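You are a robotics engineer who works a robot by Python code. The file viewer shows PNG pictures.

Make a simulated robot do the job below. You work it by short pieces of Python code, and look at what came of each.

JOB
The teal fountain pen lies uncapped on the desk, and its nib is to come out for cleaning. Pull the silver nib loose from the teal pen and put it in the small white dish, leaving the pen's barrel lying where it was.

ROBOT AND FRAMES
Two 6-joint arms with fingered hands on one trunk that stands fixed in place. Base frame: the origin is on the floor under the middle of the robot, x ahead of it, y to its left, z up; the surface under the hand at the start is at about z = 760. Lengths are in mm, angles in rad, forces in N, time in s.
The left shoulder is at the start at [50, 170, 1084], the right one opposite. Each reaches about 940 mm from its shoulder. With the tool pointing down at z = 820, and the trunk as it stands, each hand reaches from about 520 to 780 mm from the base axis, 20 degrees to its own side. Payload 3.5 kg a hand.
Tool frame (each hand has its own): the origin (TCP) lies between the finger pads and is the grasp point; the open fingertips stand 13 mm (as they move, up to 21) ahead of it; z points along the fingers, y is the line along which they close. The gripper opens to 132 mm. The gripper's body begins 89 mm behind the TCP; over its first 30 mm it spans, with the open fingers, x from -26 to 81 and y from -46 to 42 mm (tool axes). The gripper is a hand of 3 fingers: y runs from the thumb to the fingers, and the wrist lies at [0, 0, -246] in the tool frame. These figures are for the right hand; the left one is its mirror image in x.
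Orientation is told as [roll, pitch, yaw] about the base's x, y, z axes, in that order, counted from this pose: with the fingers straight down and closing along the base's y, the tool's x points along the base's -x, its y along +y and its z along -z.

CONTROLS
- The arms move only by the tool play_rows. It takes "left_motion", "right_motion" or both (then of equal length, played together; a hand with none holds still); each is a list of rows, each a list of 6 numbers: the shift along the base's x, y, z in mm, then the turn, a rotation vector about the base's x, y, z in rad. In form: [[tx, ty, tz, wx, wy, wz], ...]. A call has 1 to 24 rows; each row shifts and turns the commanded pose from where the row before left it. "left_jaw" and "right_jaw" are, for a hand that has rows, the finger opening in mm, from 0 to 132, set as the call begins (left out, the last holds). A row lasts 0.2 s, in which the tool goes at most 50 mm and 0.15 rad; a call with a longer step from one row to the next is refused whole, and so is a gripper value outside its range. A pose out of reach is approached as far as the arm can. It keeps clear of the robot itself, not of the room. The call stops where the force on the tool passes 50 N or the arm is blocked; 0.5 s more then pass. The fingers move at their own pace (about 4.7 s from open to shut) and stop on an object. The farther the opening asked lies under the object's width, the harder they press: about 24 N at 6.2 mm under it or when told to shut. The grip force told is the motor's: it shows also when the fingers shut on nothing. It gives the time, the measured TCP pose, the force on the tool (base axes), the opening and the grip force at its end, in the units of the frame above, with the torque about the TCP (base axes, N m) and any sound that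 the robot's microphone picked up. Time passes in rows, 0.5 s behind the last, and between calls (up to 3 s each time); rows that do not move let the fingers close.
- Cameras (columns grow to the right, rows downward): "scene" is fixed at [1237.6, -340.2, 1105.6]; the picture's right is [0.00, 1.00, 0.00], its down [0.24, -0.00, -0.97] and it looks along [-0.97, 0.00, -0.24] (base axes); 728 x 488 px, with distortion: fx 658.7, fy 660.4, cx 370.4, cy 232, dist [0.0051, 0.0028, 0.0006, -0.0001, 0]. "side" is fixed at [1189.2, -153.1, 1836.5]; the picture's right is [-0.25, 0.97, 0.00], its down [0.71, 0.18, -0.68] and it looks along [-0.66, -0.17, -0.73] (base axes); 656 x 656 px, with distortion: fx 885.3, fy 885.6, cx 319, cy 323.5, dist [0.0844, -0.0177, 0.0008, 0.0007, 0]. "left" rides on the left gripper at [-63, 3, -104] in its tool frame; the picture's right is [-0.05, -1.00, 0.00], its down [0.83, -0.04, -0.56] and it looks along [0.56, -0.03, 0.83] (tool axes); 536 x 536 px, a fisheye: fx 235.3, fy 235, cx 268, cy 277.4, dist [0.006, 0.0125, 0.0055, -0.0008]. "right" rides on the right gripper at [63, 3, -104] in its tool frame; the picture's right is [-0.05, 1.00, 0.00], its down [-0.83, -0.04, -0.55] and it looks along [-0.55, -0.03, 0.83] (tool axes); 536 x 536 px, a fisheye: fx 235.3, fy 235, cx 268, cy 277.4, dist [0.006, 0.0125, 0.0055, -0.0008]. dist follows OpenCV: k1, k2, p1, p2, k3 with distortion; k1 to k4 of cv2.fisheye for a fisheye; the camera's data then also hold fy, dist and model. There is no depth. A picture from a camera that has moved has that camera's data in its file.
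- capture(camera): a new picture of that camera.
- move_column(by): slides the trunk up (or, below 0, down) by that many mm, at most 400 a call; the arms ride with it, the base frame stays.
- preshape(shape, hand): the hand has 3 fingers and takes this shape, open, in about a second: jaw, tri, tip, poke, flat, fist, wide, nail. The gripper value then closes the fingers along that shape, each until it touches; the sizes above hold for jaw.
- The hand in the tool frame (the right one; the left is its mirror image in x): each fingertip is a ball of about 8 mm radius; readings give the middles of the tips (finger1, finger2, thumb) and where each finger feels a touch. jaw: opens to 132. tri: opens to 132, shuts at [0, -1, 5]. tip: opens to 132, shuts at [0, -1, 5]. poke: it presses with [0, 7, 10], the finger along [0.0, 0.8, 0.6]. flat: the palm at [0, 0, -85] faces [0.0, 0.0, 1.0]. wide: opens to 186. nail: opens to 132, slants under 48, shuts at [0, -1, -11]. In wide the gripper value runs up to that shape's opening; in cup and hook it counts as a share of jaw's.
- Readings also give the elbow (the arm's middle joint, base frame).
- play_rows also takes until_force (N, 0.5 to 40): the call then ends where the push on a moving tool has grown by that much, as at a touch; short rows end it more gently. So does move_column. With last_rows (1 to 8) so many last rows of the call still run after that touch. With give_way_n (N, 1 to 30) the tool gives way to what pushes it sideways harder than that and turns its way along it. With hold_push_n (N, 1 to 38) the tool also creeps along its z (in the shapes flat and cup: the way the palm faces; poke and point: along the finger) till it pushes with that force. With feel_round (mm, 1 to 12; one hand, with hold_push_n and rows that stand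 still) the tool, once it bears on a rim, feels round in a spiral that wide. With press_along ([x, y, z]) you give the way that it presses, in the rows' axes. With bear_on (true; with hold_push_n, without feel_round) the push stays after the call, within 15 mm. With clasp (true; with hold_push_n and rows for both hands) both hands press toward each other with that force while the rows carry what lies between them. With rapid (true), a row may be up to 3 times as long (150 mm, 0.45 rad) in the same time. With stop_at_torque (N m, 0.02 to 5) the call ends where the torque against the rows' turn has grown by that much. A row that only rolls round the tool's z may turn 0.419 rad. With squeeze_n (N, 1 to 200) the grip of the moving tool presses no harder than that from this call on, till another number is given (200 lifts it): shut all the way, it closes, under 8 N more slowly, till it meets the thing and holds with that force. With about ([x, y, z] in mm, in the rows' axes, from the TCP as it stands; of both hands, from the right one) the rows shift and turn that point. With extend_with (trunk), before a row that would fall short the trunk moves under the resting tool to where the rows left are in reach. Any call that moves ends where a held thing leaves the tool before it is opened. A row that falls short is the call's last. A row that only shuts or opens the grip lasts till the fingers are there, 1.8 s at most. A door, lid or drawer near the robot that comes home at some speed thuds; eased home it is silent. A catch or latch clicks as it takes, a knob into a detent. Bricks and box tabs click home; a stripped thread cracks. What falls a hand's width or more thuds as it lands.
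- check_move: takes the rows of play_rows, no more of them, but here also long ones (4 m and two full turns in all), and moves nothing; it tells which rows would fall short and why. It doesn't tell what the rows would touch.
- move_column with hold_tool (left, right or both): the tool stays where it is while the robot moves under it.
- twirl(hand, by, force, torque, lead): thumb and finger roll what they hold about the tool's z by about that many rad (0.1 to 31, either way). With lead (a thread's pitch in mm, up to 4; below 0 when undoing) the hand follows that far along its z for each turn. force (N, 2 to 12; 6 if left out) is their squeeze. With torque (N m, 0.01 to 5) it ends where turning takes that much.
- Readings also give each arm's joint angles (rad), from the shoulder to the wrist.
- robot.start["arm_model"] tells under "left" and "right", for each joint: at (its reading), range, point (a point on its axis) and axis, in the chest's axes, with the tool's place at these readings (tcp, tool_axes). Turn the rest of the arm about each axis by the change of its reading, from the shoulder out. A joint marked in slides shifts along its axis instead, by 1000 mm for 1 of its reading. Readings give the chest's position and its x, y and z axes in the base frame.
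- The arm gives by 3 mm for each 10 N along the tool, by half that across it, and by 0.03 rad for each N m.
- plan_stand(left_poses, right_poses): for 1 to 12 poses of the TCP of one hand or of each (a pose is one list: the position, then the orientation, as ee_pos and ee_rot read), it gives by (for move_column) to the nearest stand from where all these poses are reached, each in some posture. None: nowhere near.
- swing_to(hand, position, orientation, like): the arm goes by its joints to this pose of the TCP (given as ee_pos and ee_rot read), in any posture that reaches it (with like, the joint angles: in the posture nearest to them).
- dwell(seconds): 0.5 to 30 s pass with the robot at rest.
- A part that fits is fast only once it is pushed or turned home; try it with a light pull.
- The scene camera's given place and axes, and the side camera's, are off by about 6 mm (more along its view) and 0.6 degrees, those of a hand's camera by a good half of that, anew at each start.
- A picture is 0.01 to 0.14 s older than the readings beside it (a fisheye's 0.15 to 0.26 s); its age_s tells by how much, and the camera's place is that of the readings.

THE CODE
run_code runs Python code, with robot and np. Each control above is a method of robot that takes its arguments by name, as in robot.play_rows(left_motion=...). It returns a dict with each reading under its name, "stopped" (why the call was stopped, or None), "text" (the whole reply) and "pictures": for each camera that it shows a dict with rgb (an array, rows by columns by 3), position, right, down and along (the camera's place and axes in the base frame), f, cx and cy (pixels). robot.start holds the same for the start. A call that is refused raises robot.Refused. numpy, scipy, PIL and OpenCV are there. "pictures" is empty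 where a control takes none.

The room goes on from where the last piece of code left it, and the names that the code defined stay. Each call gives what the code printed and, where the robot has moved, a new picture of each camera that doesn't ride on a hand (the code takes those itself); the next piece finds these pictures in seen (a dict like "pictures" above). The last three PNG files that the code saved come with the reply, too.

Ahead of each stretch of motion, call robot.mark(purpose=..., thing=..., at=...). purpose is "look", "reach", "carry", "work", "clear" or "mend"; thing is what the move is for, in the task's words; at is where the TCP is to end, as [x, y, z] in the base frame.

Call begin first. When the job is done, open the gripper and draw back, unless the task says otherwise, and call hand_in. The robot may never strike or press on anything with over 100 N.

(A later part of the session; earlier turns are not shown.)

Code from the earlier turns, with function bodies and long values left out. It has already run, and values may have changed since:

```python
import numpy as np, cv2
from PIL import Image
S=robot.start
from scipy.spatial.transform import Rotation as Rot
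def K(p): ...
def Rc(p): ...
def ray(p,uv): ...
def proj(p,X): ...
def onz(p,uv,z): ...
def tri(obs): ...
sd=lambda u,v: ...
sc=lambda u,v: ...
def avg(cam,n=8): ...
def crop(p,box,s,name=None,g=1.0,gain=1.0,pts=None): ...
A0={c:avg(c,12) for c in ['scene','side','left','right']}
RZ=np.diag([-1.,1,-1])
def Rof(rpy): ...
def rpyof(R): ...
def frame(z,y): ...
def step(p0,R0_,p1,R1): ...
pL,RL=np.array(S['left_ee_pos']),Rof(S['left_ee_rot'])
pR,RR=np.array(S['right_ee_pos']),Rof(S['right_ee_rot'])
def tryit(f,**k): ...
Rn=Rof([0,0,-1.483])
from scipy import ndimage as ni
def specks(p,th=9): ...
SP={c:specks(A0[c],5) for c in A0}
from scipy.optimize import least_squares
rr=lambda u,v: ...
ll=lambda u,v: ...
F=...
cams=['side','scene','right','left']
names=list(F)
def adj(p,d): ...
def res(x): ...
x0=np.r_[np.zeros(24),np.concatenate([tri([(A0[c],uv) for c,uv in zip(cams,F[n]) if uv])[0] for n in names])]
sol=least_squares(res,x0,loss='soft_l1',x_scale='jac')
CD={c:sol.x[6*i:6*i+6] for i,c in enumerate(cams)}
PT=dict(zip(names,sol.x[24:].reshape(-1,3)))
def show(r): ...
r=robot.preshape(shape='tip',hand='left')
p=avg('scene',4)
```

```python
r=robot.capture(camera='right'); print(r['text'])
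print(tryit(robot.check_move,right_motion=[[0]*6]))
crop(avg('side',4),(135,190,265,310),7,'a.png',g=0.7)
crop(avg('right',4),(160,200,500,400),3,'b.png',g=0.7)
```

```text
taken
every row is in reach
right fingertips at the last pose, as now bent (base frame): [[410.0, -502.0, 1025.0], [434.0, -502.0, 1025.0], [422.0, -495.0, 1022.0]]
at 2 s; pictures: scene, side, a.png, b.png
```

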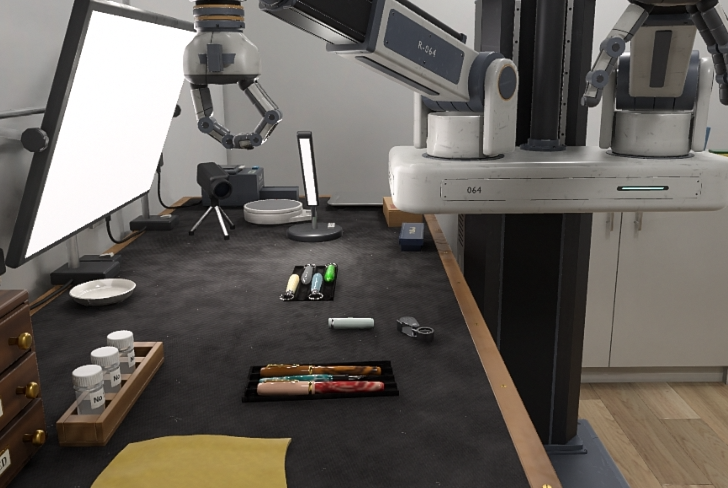

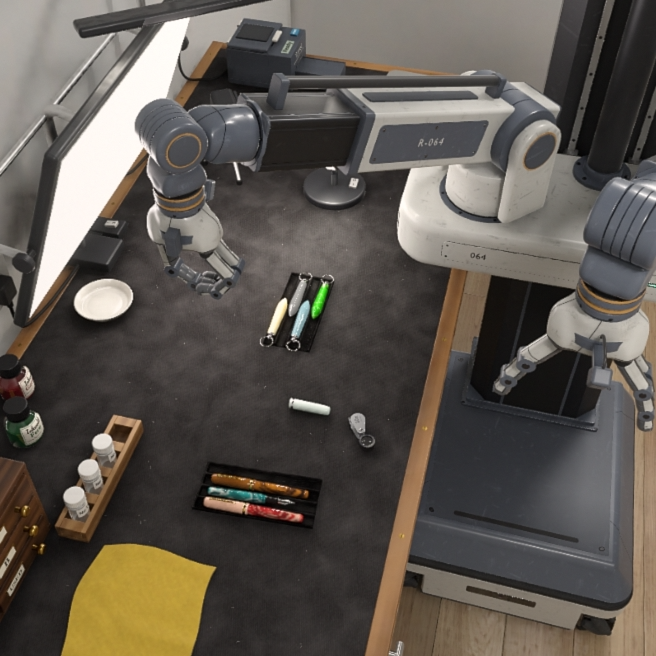

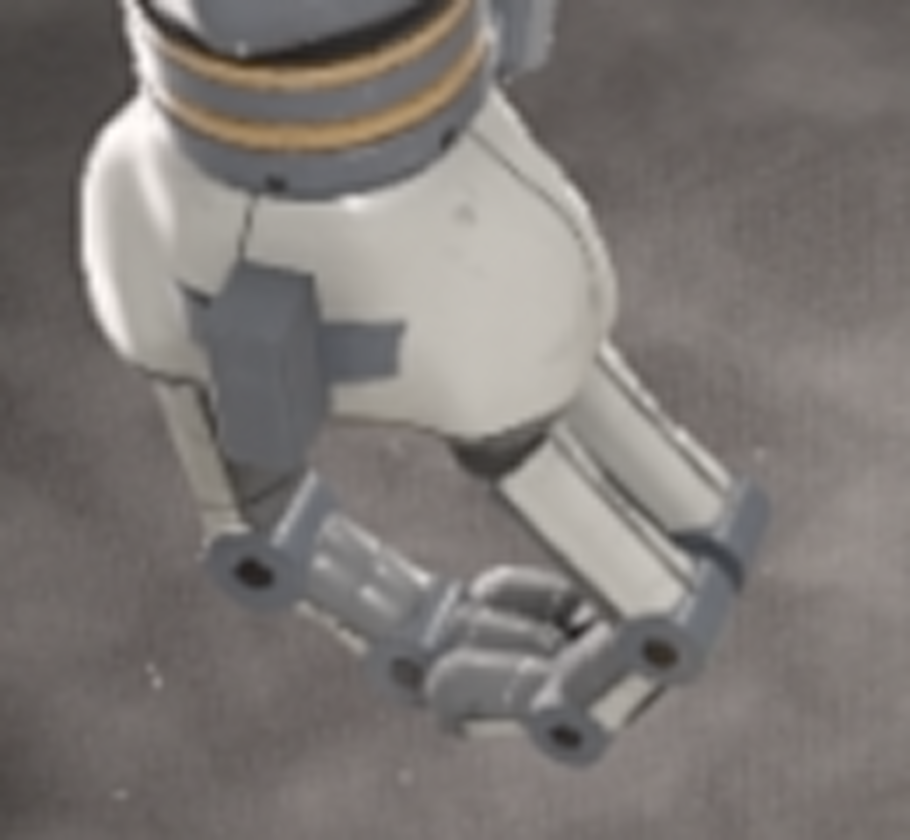

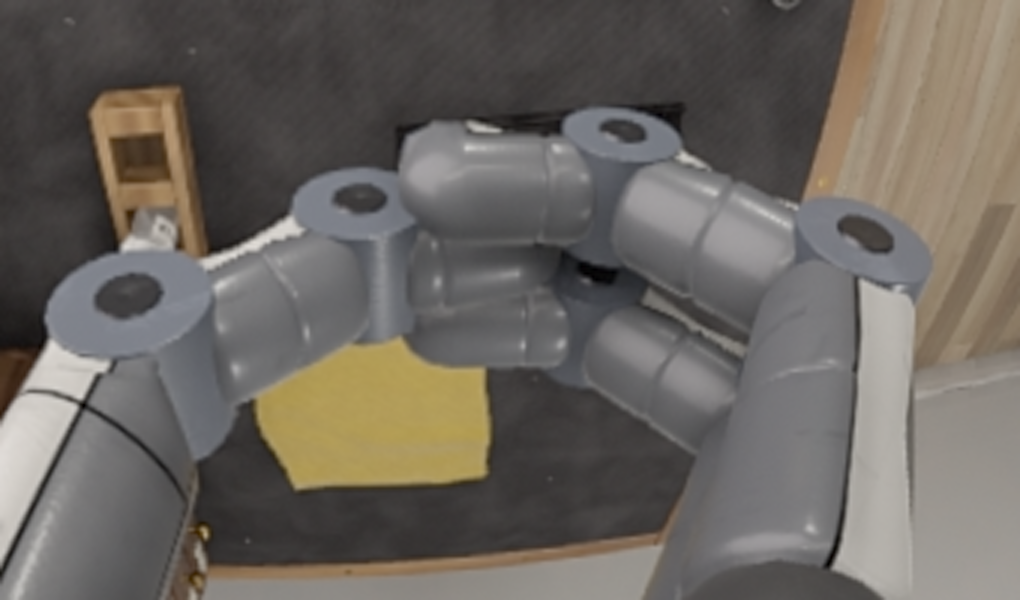

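```python
SDc=adj(A0['side'],CD['side']);SCc=adj(A0['scene'],CD['scene'])
print('panel top near',tri([(SDc,(54,153)),(SCc,(88,8))]),'bot near',tri([(SDc,(30,320)),(SCc,(24,260))]))
print('top far?',tri([(SDc,(165,22)),(SCc,(195,33))]))
print('vial',tri([(SDc,(103,443)),(SCc,(120,336))]),tri([(SDc,(75,497)),(SCc,(87,372))]))
print('dish',tri([(SDc,(104,299)),(SCc,(102.5,288.5)),(adj(A0['right'],CD['right']),(100.5,108))]))
print('loupe',onz(SDc,(367,440),765),'cap',onz(SDc,(329,411),767),'desk edge',onz(SDc,(398,530),760),onz(SDc,(412,530),760))
u=np.array([-0.075,0.9972,0]);n=np.array([u[1],-u[0],0]);ez=np.array([0,0,1.])
def Rleft(t): t=np.radians(t); return frame(-ez*np.cos(t)-u*np.sin(t),-n)
def Rright(t): t=np.radians(t); return frame(-ez*np.cos(t)+u*np.sin(t),u)
cur={'left':(pL,RL),'right':(pR,RR)}
def rows(p0,Ra,p1,Rb,N,ease=True):
    d=np.array(step(np.array(p0,float),Ra,p1,Rb)); t=np.linspace(0,1,N+1)
    s=(0.5*t+0.5*(3*t**2-2*t**3)) if ease else t
    return [list(map(float,d*k)) for k in np.diff(s)]
for tl,tr in [(0,25),(10,25),(20,15),(20,25),(30,15)]:
    print(tl,tr,tryit(robot.check_move,left_motion=[step(pL,RL,[550,-245,850],Rleft(tl)),[6,-63,-76,0,0,0]],right_motion=[step(pR,RR,[566,-435,835],Rright(tr)),[-4,50,-45,0,0,0]]).split('\nleft fingertips')[0])
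```

```text
panel top near (array([ 400.44, -686.46, 1181.59]), [0.7, 0.7]) bot near (array([ 411.34, -796.54,  866.1 ]), [0.9, 0.9])
top far? (array([  60.88, -658.28, 1175.17]), [17.0, 17.0])
vial (array([ 564.37, -619.45,  822.78]), [1.1, 1.1]) (array([ 652.84, -619.28,  822.43]), [1.4, 1.4])
dish (array([ 266.01, -759.29,  777.59]), [0.6, 0.4, 0.3])
loupe [ 426.08 -271.96  765.  ] cap [ 390.05 -338.88  767.  ] desk edge [ 557.09 -199.66  760.  ] [ 552.17 -181.27  760.  ]
0 25 left hand would fall short: row 1, 2 (row 1: joint 6 at its end (1 is at the shoulder); short by 144.0 mm and 0.768 rad; another posture of the arm reaches the last pose; with extend_with the robot looks for a place from which the rows are in reach)
10 25 left hand would fall short: row 1, 2 (row 1: joint 6 at its end (1 is at the shoulder); short by 140.0 mm and 0.75 rad; another posture of the arm reaches the last pose; with extend_with the robot looks for a place from which the rows are in reach)
20 15 left hand would fall short: row 1, 2 (row 1: joint 6 at its end (1 is at the shoulder); short by 135.0 mm and 0.733 rad; another posture of the arm reaches the last pose; with extend_with the robot looks for a place from which the rows are in reach)
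20 25 left hand would fall short: row 1, 2 (row 1: joint 6 at its end (1 is at the shoulder); short by 135.0 mm and 0.733 rad; another posture of the arm reaches the last pose; with extend_with the robot looks for a place from which the rows are in reach)
30 15 left hand would fall short: row 1, 2 (row 1: joint 6 at its end (1 is at the shoulder); short by 127.0 mm and 0.716 rad; another posture of the arm reaches the last pose; with extend_with the robot looks for a place from which the rows are in reach)
at 2 s; pictures: scene, side
```

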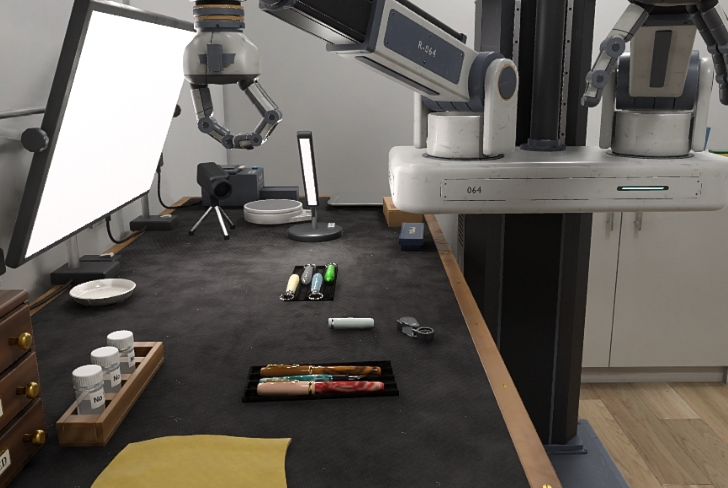

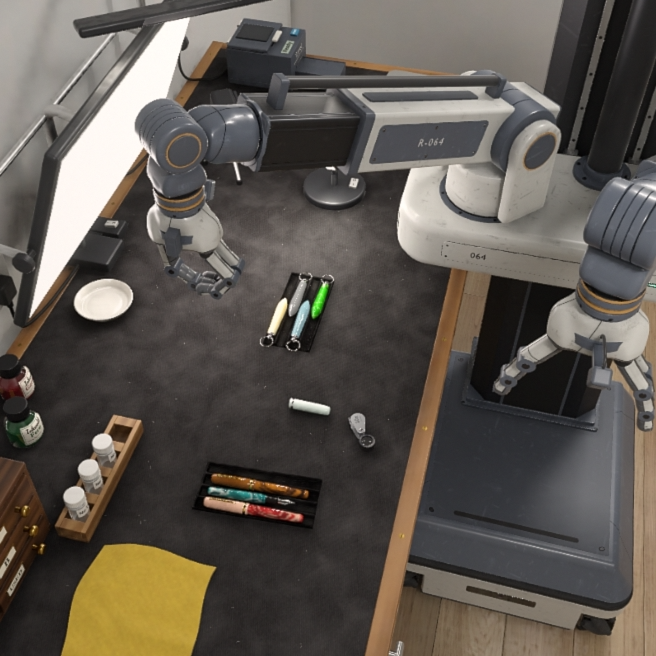

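```python
def Rleft(t): t=np.radians(t); return frame(-ez*np.cos(t)-u*np.sin(t),n)
last=None
def brief(r,hands=('left','right')):
    print('t',r['time'],'stopped',r['stopped'])
    for k in r:
        if any(k.startswith(h) for h in hands) and not any(s in k for s in('elbow','shape')): print(' ',k,r[k])
        elif not k.startswith(('left','right','chest','trunk')) and k not in('text','pictures','time','stopped'): print(' ',k,r[k])
def go(left=None,right=None,N=10,ease=True,check=False,**kw):
    global last
    a={}
    for h,t in(('left',left),('right',right)):
        if t is not None:
            a[h+'_motion']=rows(*cur[h],t[0],t[1] if t[1] is not None else cur[h][1],N,ease)
    if check: return tryit(robot.check_move,**a)
    r=robot.play_rows(**a,**kw); last=r
    for h,t in(('left',left),('right',right)):
        if t is not None:
            cur[h]=(np.array(t[0],float),t[1] if t[1] is not None else cur[h][1])
            if r['stopped'] or 'hold_push_n' in kw: cur[h]=(np.array(r[h+'_ee_pos']),Rof(r[h+'_ee_rot']))
    return r
tl=([552,-265,840],Rleft(35));tr=([566,-440,830],Rright(5))
c=go(tl,tr,N=18,check=True);print(c)
if c.startswith('every'):
    robot.mark(purpose='reach',thing="teal pen's barrel",at=[566,-440,830])
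    r=go(tl,tr,N=18,left_jaw=22,right_jaw=132);brief(r)
    L1=avg('left',6);R1=avg('right',6)
    crop(L1,(0,0,536,536),2,'a.png',g=.7);crop(R1,(0,0,536,536),2,'b.png',g=.7)
```

```text
every row is in reach
left fingertips at the last pose, as now bent (base frame): [[626.0, -270.0, 844.0], [625.0, -251.0, 831.0], [477.0, -271.0, 838.0]]
right fingertips at the last pose, as now bent (base frame): [[552.0, -425.0, 854.0], [576.0, -423.0, 854.0], [563.0, -417.0, 852.0]]
t 7.3 stopped None
  left_ee_pos [552.3, -260.9, 841.4]
  left_ee_rot [0.003, -0.613, -1.493]
  left_contact_force [0.3, 0.6, 0.5]
  left_ft_torque [0.01, 0.03, -0.02]
  left_width 23.1
  left_gripper_force 0.1
  left_fingertips [[-12.3, 18.5, 4.3], [12.2, 18.9, 5.0], [0.2, -19.5, 3.9]]
  left_joint angles [-0.534, 1.501, 0.0, 0.15, 0.534, -1.171, 0.483]
  right_ee_pos [564.6, -440.5, 830.5]
  right_ee_rot [0.088, 0.001, 0.073]
  right_contact_force [0.0, 0.6, 0.3]
  right_ft_torque [-0.03, 0.0, 0.01]
  right_width 0.3
  right_gripper_force 0.0
  right_fingertips [[11.8, 18.2, -21.7], [-11.6, 19.7, -21.9], [-0.2, 25.7, -20.0]]
  right_joint angles [0.513, 1.56, 0.0, 0.173, 0.072, -1.609, -2.155]
  left joints allow a turn about the tool's z of [3.491, -2.443]
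  right joints allow a turn about the tool's z of [5.061, -0.698]
at 7 s; pictures: scene, side, a.png, b.png
```

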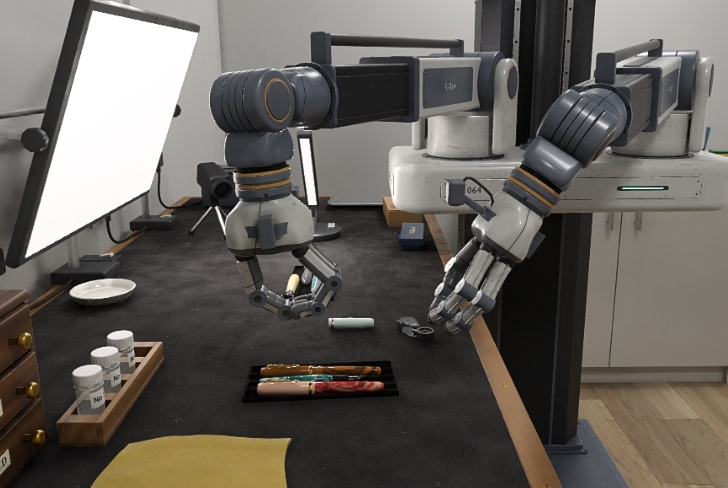

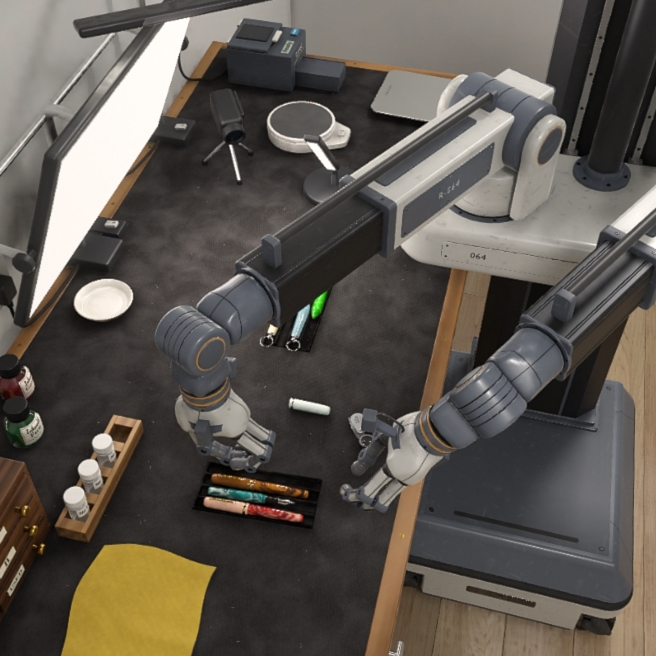

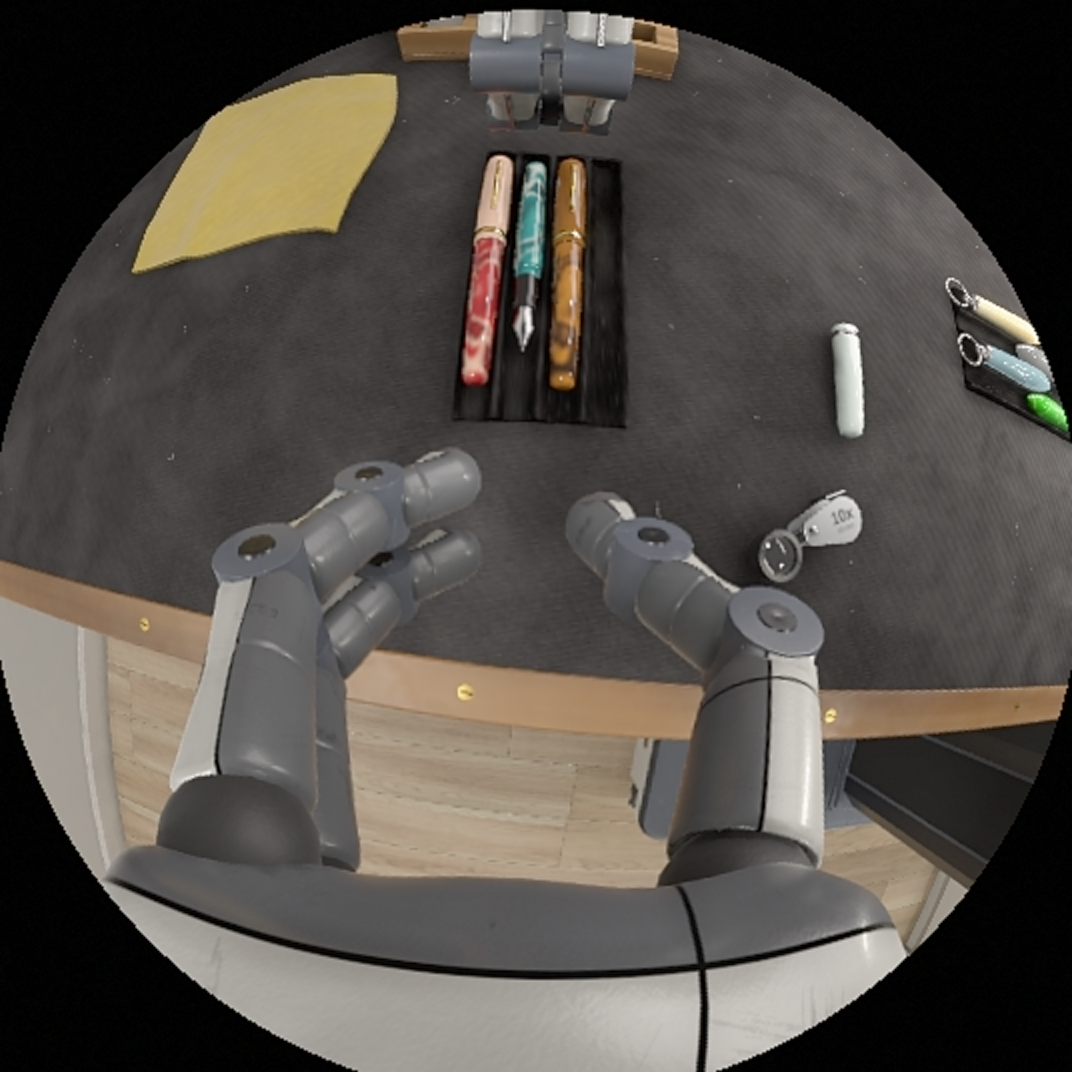

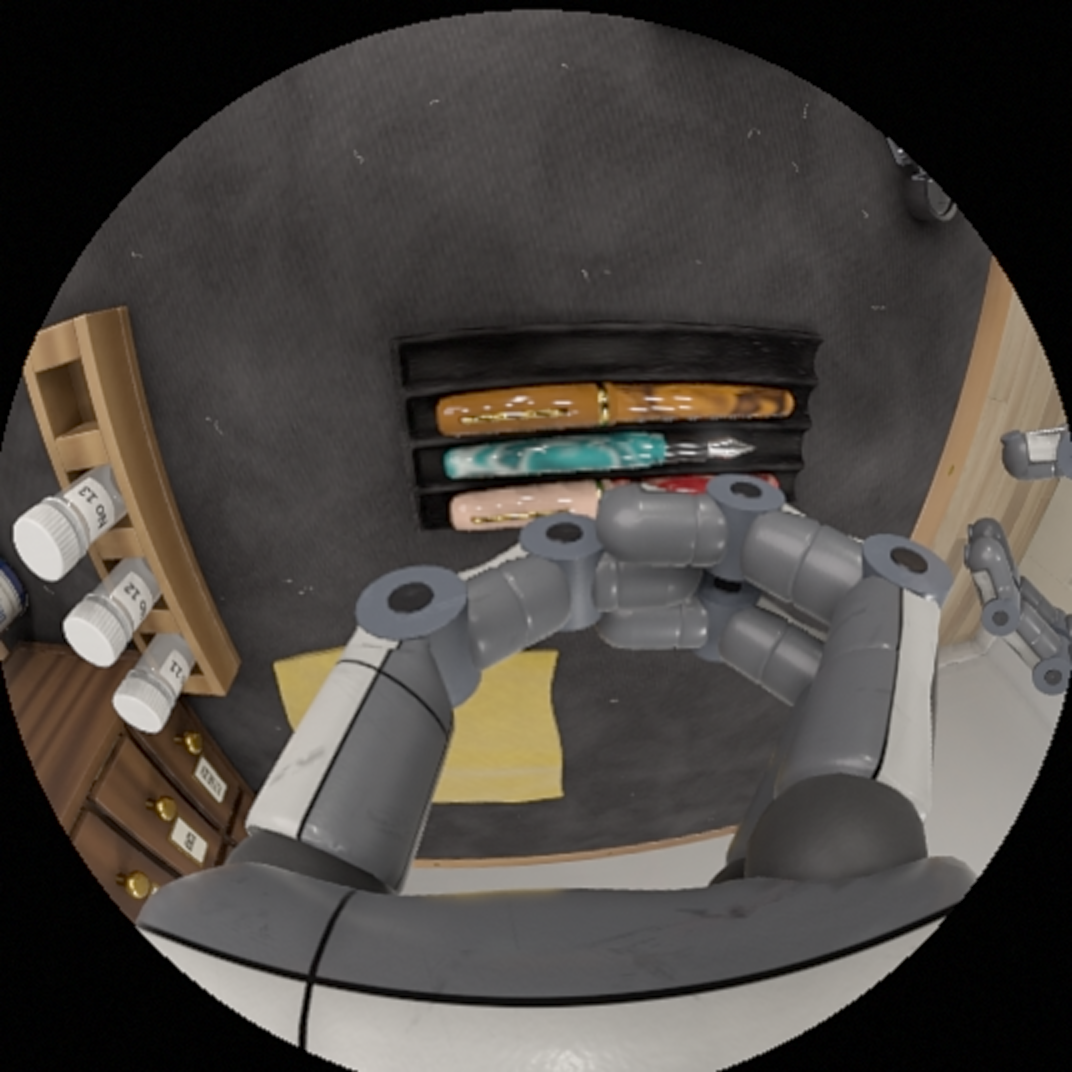

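```python
print(r['text'])
print(L1['position'],R1['position'])
crop(L1,(220,70,320,220),7,'a.png',g=.6);crop(R1,(190,155,420,270),6,'b.png',g=.6)
a=crop(L1,(245,130,280,180),16,g=.5);b=crop(R1,(325,207,385,242),16,g=.5)
im=np.zeros((800,560+960,3),np.uint8);im[:,:560]=a;im[:560,560:]=b;Image.fromarray(im).save('c.png')
```

```text
time: 7.3
left_ee_pos: [552.3, -260.9, 841.4]
left_ee_rot: [0.003, -0.613, -1.493]
left_contact_force: [0.3, 0.6, 0.5]
left_ft_torque: [0.01, 0.03, -0.02]
left_width: 23.1
left_gripper_force: 0.1
left_shape: tip
left_fingertips: [[-12.3, 18.5, 4.3], [12.2, 18.9, 5.0], [0.2, -19.5, 3.9]]
left_joint angles: [-0.534, 1.501, 0.0, 0.15, 0.534, -1.171, 0.483]
left_elbow: [453.2, -69.4, 1051.6]
right_ee_pos: [564.6, -440.5, 830.5]
right_ee_rot: [0.088, 0.001, 0.073]
right_contact_force: [0.0, 0.6, 0.3]
right_ft_torque: [-0.03, 0.0, 0.01]
right_width: 0.3
right_gripper_force: 0.0
right_shape: poke
right_fingertips: [[11.8, 18.2, -21.7], [-11.6, 19.7, -21.9], [-0.2, 25.7, -20.0]]
right_joint angles: [0.513, 1.56, 0.0, 0.173, 0.072, -1.609, -2.155]
right_elbow: [479.7, -411.8, 1079.6]
left joints allow a turn about the tool's z of: [3.491, -2.443]
right joints allow a turn about the tool's z of: [5.061, -0.698]
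trunk travel left (down, up): [-569.0, 141.0]
chest position: [1.2, -0.1, 1083.5]
chest axes: [[1.0, 0.0, -0.0009], [0.0, 1.0, 0.0008], [0.0009, -0.0008, 1.0]]
[ 554.7 -254.8  962.1] [ 502.  -450.2  934.4]
at 7 s; pictures: a.png, b.png, c.png
```

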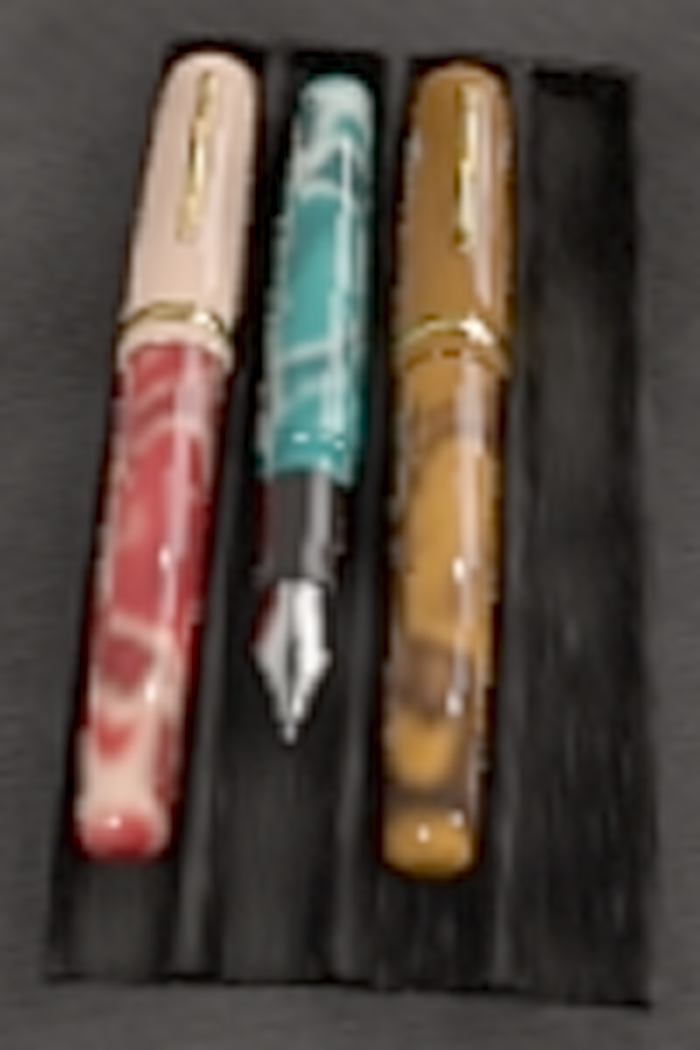

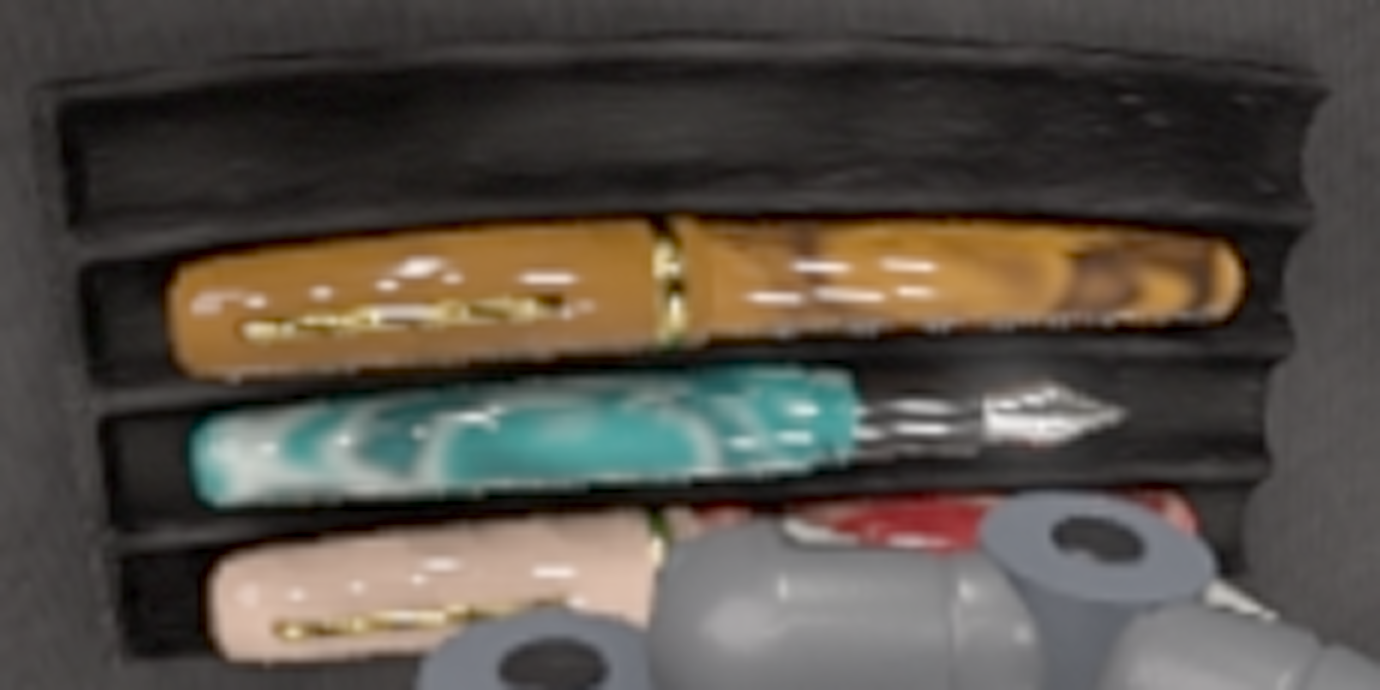

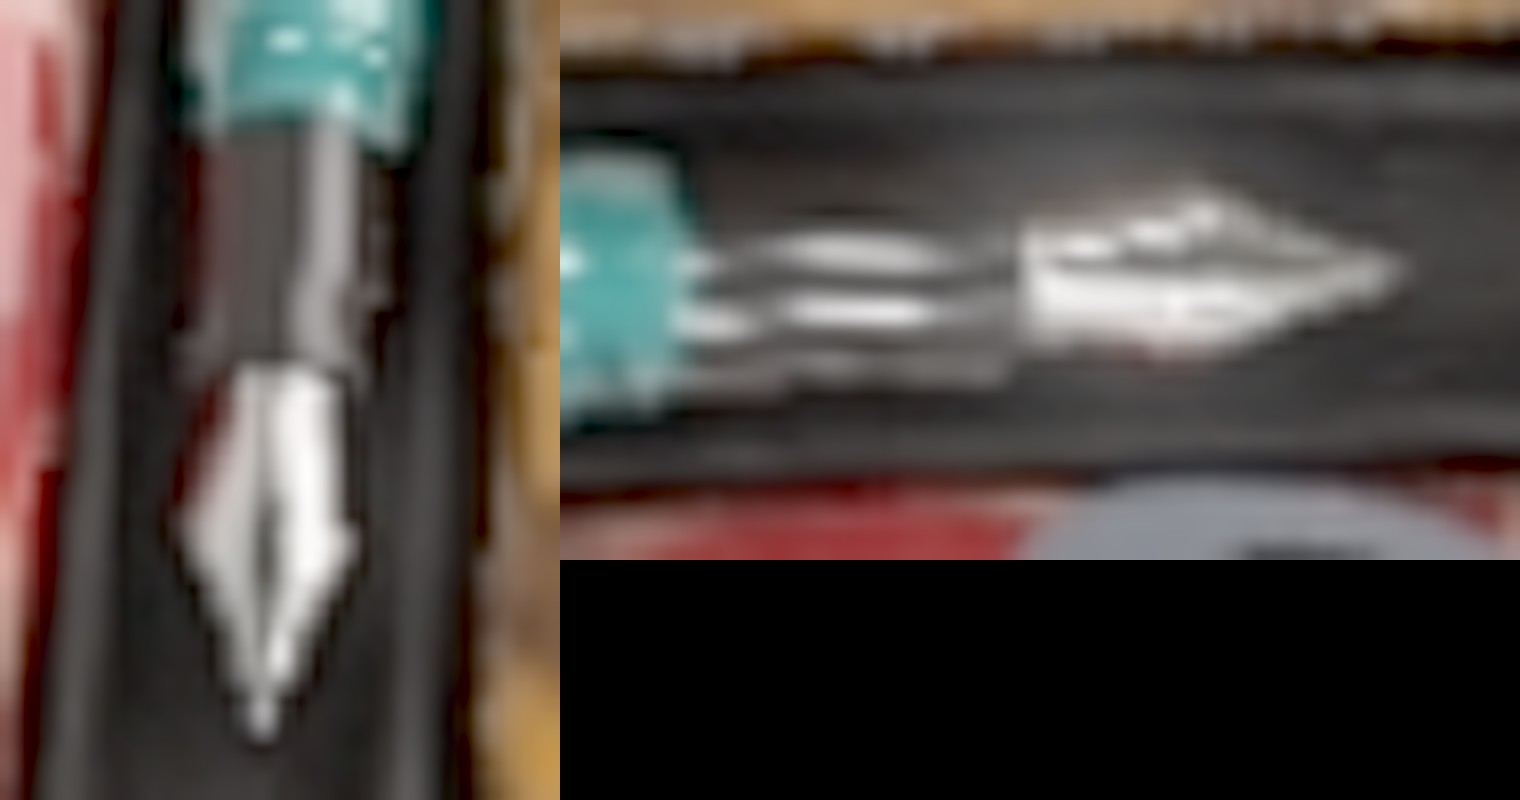

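```python
def tips(r,h): return np.array(r[h+'_ee_pos'])+np.array(r[h+'_fingertips'])@Rof(r[h+'_ee_rot']).T
def ring(p,C,rad=8,N=20):
    d=C-p['position'];d/=np.linalg.norm(d);a=np.cross(d,[0.3,0.5,1]);a/=np.linalg.norm(a);b=np.cross(d,a)
    t=np.linspace(0,2*np.pi,N,endpoint=False);return np.vstack([C+rad*(np.outer(np.cos(t),a)+np.outer(np.sin(t),b)),C])
r1=r
T=tips(r1,'left');print(T)
crop(L1,(160,210,360,330),7,'a.png',g=.7,pts=np.vstack([ring(L1,c) for c in T]))
SC1=avg('scene',6);SD1=avg('side',6)
q=adj(SC1,CD['scene']);crop(q,(415,270,505,345),10,'b.png',g=.6,pts=np.vstack([ring(q,c) for c in T]))
crop(R1,(250,200,536,345),5,'c.png',g=.7,pts=np.vstack([ring(R1,c) for c in list(tips(r1,'right')[:2])+list(T)]))
print((L1['position']-r1['left_ee_pos'])@Rof(r1['left_ee_rot']),(R1['position']-r1['right_ee_pos'])@Rof(r1['right_ee_rot']))
```

```text
[[ 571.73 -271.93  845.  ]
 [ 570.6  -252.32  830.34]
 [ 533.04 -264.52  838.05]]
[ -64.62    3.17 -102.11] [  63.24    4.04 -103.88]
at 7 s; pictures: a.png, b.png, c.png
```

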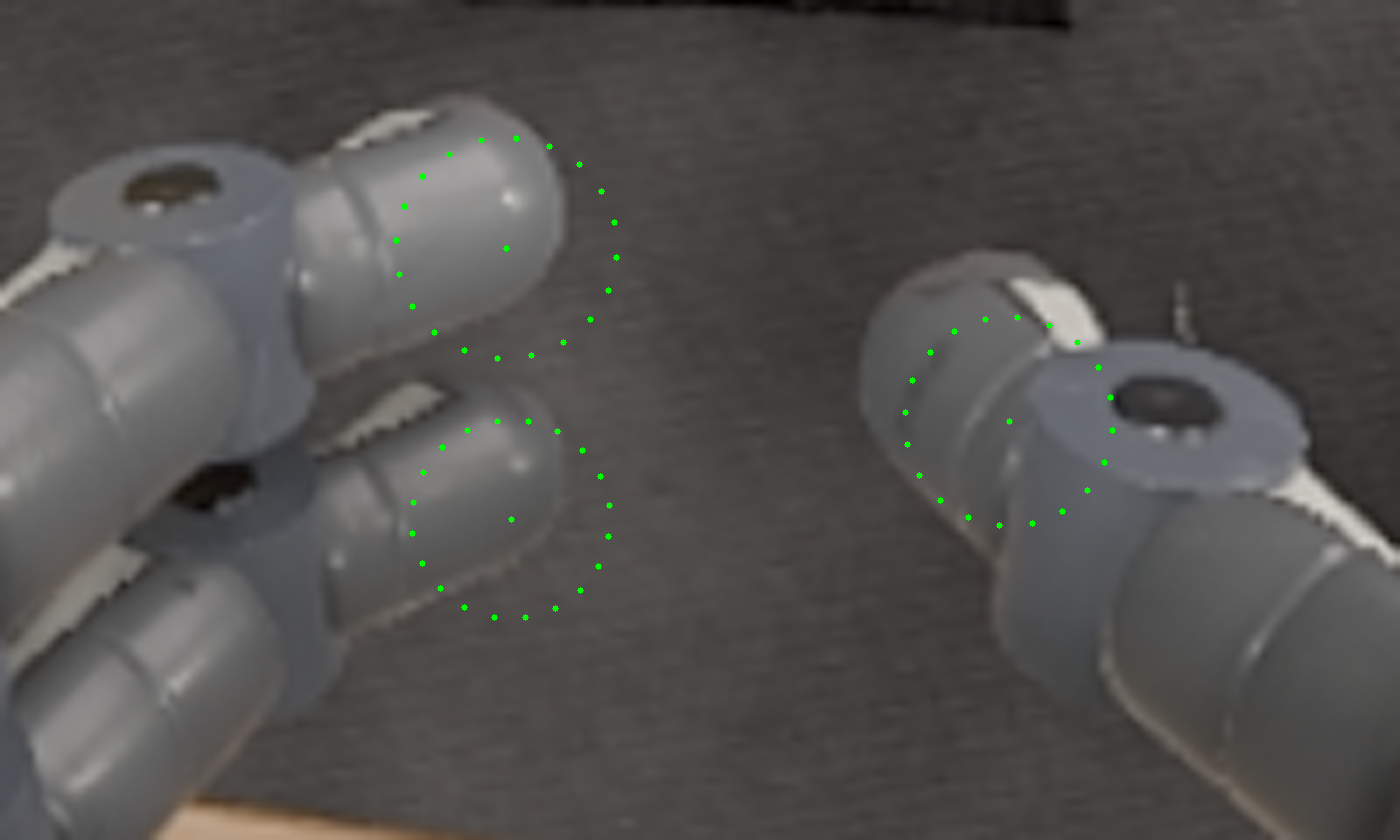

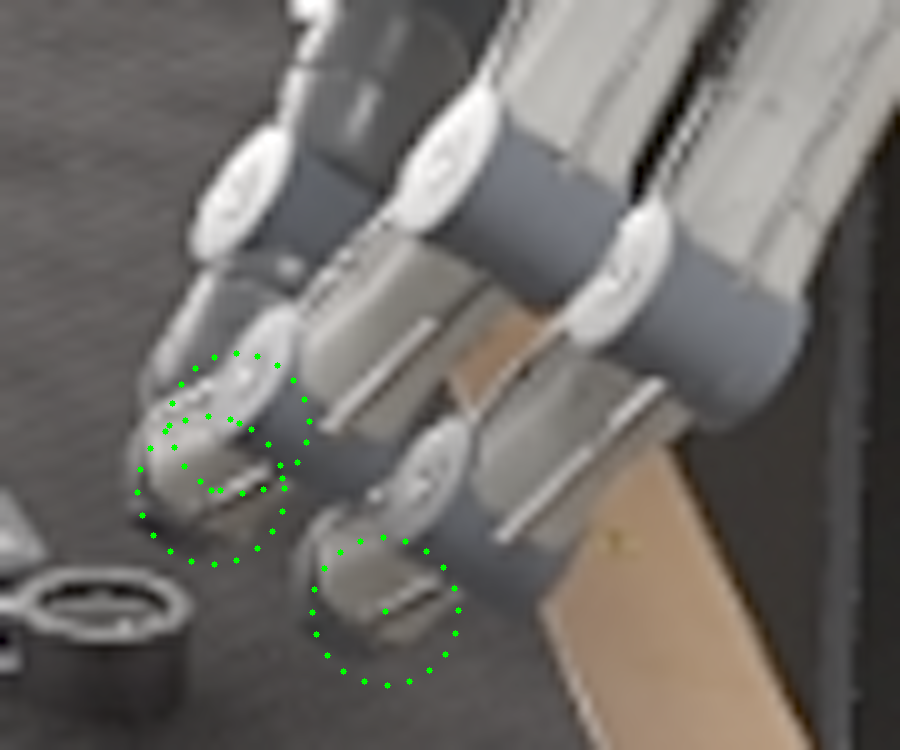

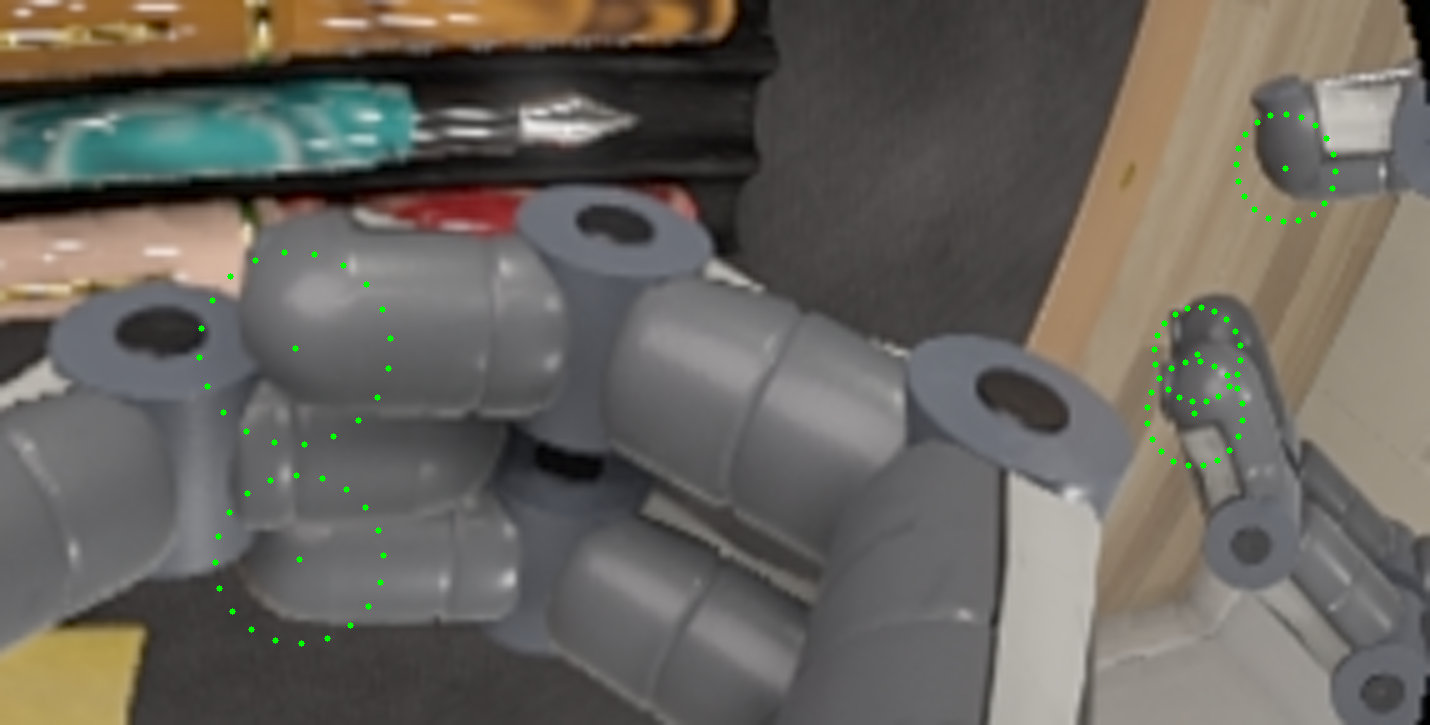

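```python
def cv(o,s): return lambda a,b:(o[0]+(a+.5)/s-.5,o[1]+(b+.5)/s-.5)
l1=cv((220,70),7);q1=cv((190,155),6);lt=cv((160,210),7);rt=cv((250,200),5);st=cv((415,270),10)
IM={'side':('side',A0['side']),'scene':('scene',A0['scene']),'R0':('right',A0['right']),'L0':('left',A0['left']),'L1':('left',L1),'R1':('right',R1)}
OB={k:{i:uv for i,uv in zip(['side','scene','R0','L0'],v) if uv} for k,v in F.items()}
for k,a,b in [('tealend',(305,484),(852,416)),('nibbase',(298,583),(982,416)),('nibtip',(290,744),(1128,413)),('brR',(428,880),(1246,278)),('pkR',(120,860),None),('tail',None,(190,462)),('brL',None,(167,322)),('shA',(253,656),(1055,447)),('shB',(331,661),(1052,381)),('trayBR',(651,1007),(1326,92))]:
    OB.setdefault(k,{})
    if a: OB[k]['L1']=l1(*a)
    if b: OB[k]['R1']=q1(*b)
OB['trayBR'].update(side=sd(853,240),scene=sc(962,124))
OB['trayFR']={'L1':l1(45,982),'scene':sc(1012,305)}
OB['Lf1']={'L1':lt(456,208),'scene':st(203,470),'R1':rt(1205,385)};OB['Lf2']={'L1':lt(468,475),'scene':st(368,580),'R1':rt(1212,340)};OB['Lth']={'L1':lt(964,370),'R1':rt(1305,145)}
KN=dict(zip(['Lf1','Lf2','Lth'],tips(r1,'left')))
def cal(kind,p,d,t=np.zeros(3)):
    M=Rc(p);q=dict(p);q['position']=p['position']+M@d[:3]+t;q['right'],q['down'],q['along']=(M@Rot.from_rotvec(d[3:]).as_matrix()).T;return q
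def BA():
    global CM,PT,TI
    names=list(OB);ims=list(IM);n0=24+3*len(ims)
    def res(x):
        r=[];D={c:x[6*i:6*i+6] for i,c in enumerate(cams)};Tt=x[24:n0].reshape(-1,3)
        cs={k:cal(IM[k][0],IM[k][1],D[IM[k][0]],t) for k,t in zip(ims,Tt)};X=x[n0:].reshape(-1,3)
        for i in range(4):
            k=1 if i<2 else .55; r+=list(x[6*i:6*i+3]/(5*k))+list(x[6*i+3:6*i+6]/(.007*k))
        r+=list(Tt.ravel()/1.2)
        for k in ims:
            idx=[j for j,m in enumerate(names) if k in OB[m]]
            r+=list(((proj(cs[k],X[idx])-np.array([OB[names[j]][k] for j in idx]))/np.array([[1.2 if names[j] in KN else .6] for j in idx])).ravel())
        for m,P in zip(names,X):
            if m[:2]=='sp': r.append((P[2]-760)/1.5)
            if m in KN: r+=list((P-KN[m])/1.5)
        return np.array(r)
    x0=np.r_[np.zeros(n0),np.concatenate([tri([(IM[k][1],uv) for k,uv in OB[m].items()])[0] for m in names])]
    s=least_squares(res,x0,loss='soft_l1',x_scale='jac');print(s.cost,len(s.fun))
    CM={c:s.x[6*i:6*i+6] for i,c in enumerate(cams)};PT=dict(zip(names,s.x[n0:].reshape(-1,3)));TI=dict(zip(ims,s.x[24:n0].reshape(-1,3)))
    for c in cams: print(c,CM[c][:3],np.degrees(CM[c][3:]))
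    print(TI)
    for m in names: print(m,PT[m],PT[m]-KN[m] if m in KN else '')
BA()
Rp=Rleft(-10); th=np.array([0,-75.3,4.2])
tgt=np.array([565.3,-420,805])-Rp@th;print(tgt,go(right=(tgt,Rp),N=14,check=True))
```

```text
51.196677355704225 252
side [ 6.98  0.77 -0.48] [-0.21 -0.19 -0.15]
scene [ -6.39  -1.28 -14.48] [-0.1   0.24  0.11]
right [1.49 3.41 3.53] [-0.04  0.    0.02]
left [3.02 2.14 2.07] [ 0.04 -0.26 -0.1 ]
{'side': array([-0.01,  0.24, -0.01]), 'scene': array([ 0.25, -0.23,  0.14]), 'R0': array([0.93, 1.05, 0.1 ]), 'L0': array([-0.15,  0.34, -0.42]), 'L1': array([-1.  ,  0.36,  0.1 ]), 'R1': array([-0.12, -0.63, -0.27])}
tail [ 572.08 -467.93  770.54] 
tealend [ 566.41 -384.67  771.13] 
nibbase [ 565.3  -367.45  771.87] 
nibtip [ 563.29 -343.91  772.09] 
brL [ 553.41 -469.48  772.27] 
brR [ 543.93 -328.77  769.71] 
brband [ 549.93 -410.97  772.99] 
pkL [ 592.18 -467.15  771.64] 
pkR [ 582.07 -326.98  768.67] 
pkband [ 588.17 -403.82  770.99] 
sp1 [ 368.49 -457.8   759.67] 
sp2 [ 316.18 -600.42  760.16] 
sp3 [ 458.64 -494.89  760.31] 
sp4 [ 637.06 -542.9   759.44] 
sp5 [ 549.95 -564.55  758.22] 
sp6 [ 231.21 -542.12  759.44] 
sp7 [ 747.27 -284.89  759.3 ] 
sp8 [ 761.48 -361.6   760.13] 
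sp9 [ 436.92 -355.39  760.51] 
sp10 [ 622.78 -311.52  760.63] 
sp11 [ 292.14 -554.37  760.55] 
shA [ 569.09 -355.31  773.04] 
shB [ 559.87 -356.82  771.53] 
trayBR [ 515.4  -317.81  767.48] 
trayFR [ 589.16 -311.21  766.32] 
Lf1 [ 571.59 -271.98  844.69] [-0.14 -0.05 -0.31]
Lf2 [ 570.49 -253.05  831.58] [-0.11 -0.73  1.24]
Lth [ 533.4  -265.35  839.13] [ 0.36 -0.83  1.08]
[ 640.44 -415.08  809.14] every row is in reach
right fingertips at the last pose, as now bent (base frame): [[658.0, -406.0, 834.0], [660.0, -429.0, 830.0], [666.0, -416.0, 830.0]]
at 7 s; pictures: scene, side
```

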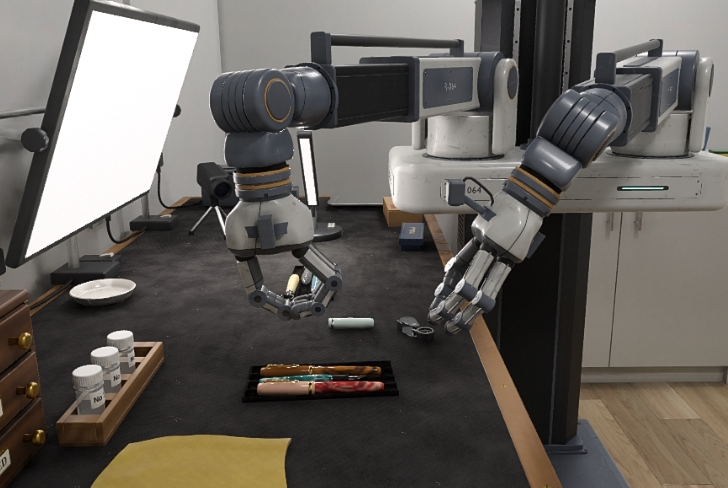

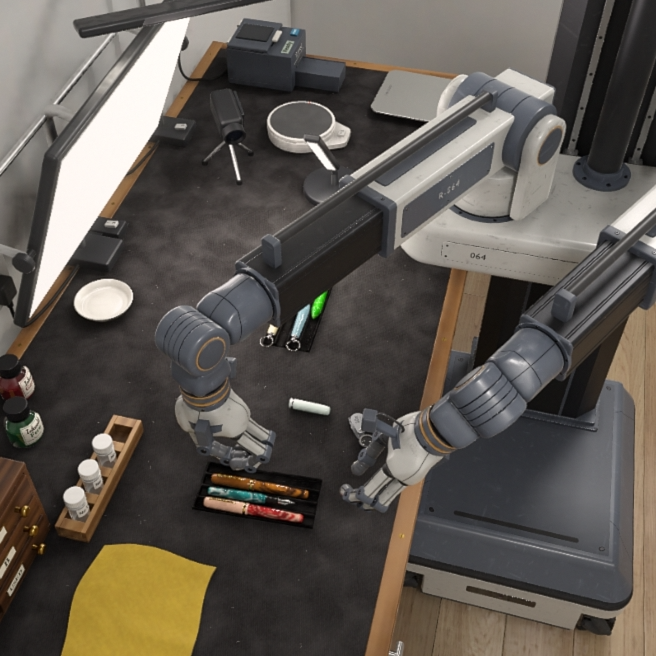

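```python
tgt=np.array([568.8,-420,798])-Rp@th
robot.mark(purpose='reach',thing="teal pen's barrel",at=list(map(float,tgt-[0,0,12])))
r=robot.preshape(shape='jaw',hand='right');brief(r,['right'])
if r['right_width']>100:
    r=go(right=(tgt,Rp),N=14);brief(r)
def look(n=5):
    global Lc,Rcm,Sc,Sd
    Lc,Rcm,Sc,Sd=[cal(c,avg(c,n),CM[c]) for c in('left','right','scene','side')]
look();r2=r
T=tips(r,'right');print(T)
ax=np.array([PT['tail'],PT['tealend'],PT['nibbase'],PT['nibtip']])
crop(Lc,(210,40,330,220),6,'a.png',g=.7,pts=np.vstack([ring(Lc,T[2]),ax]))
crop(Rcm,(0,0,536,536),2,'b.png',g=.7,pts=np.vstack([ring(Rcm,c) for c in T]+[ax]))
crop(Sc,(230,320,410,440),6,'c.png',g=.7,pts=np.vstack([ring(Sc,c) for c in T]+[ax]))
```

```text
t 8.2 stopped None
  right_ee_pos [564.6, -440.3, 830.5]
  right_ee_rot [0.088, 0.003, 0.073]
  right_contact_force [0.3, 0.1, 0.0]
  right_ft_torque [0.0, 0.01, -0.01]
  right_width 132.6
  right_gripper_force 0.0
  right_fingertips [[12.7, 74.0, 4.9], [-12.3, 73.3, 5.5], [-0.2, -73.7, 5.2]]
  right_joint angles [0.513, 1.56, 0.0, 0.173, 0.07, -1.611, -2.155]
t 11.4 stopped None
  left_ee_pos [552.3, -261.1, 841.1]
  left_ee_rot [0.003, -0.613, -1.491]
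  left_contact_force [0.2, -0.1, 0.2]
  left_ft_torque [0.02, 0.0, 0.0]
  left_width 23.1
  left_gripper_force 0.0
  left_fingertips [[-12.3, 18.5, 4.3], [12.2, 18.9, 5.0], [0.2, -19.5, 3.9]]
  left_joint angles [-0.536, 1.501, 0.0, 0.15, 0.534, -1.171, 0.483]
  right_ee_pos [641.6, -416.4, 804.1]
  right_ee_rot [-0.001, 0.178, -1.498]
  right_contact_force [1.1, 0.3, 0.4]
  right_ft_torque [0.02, 0.02, -0.01]
  right_width 131.7
  right_gripper_force 0.1
  right_fingertips [[12.7, 74.0, 4.9], [-12.3, 73.3, 5.5], [0.4, -75.4, 3.7]]
  right_joint angles [0.45, 1.517, 0.0, 0.243, 0.154, -1.607, -0.525]
  right joints allow a turn about the tool's z of [3.491, -2.443]
[[ 714.43 -397.67  801.45]
 [ 715.51 -422.16  796.44]
 [ 566.32 -420.85  800.6 ]]
at 11 s; pictures: scene, side, a.png, b.png, c.png
```

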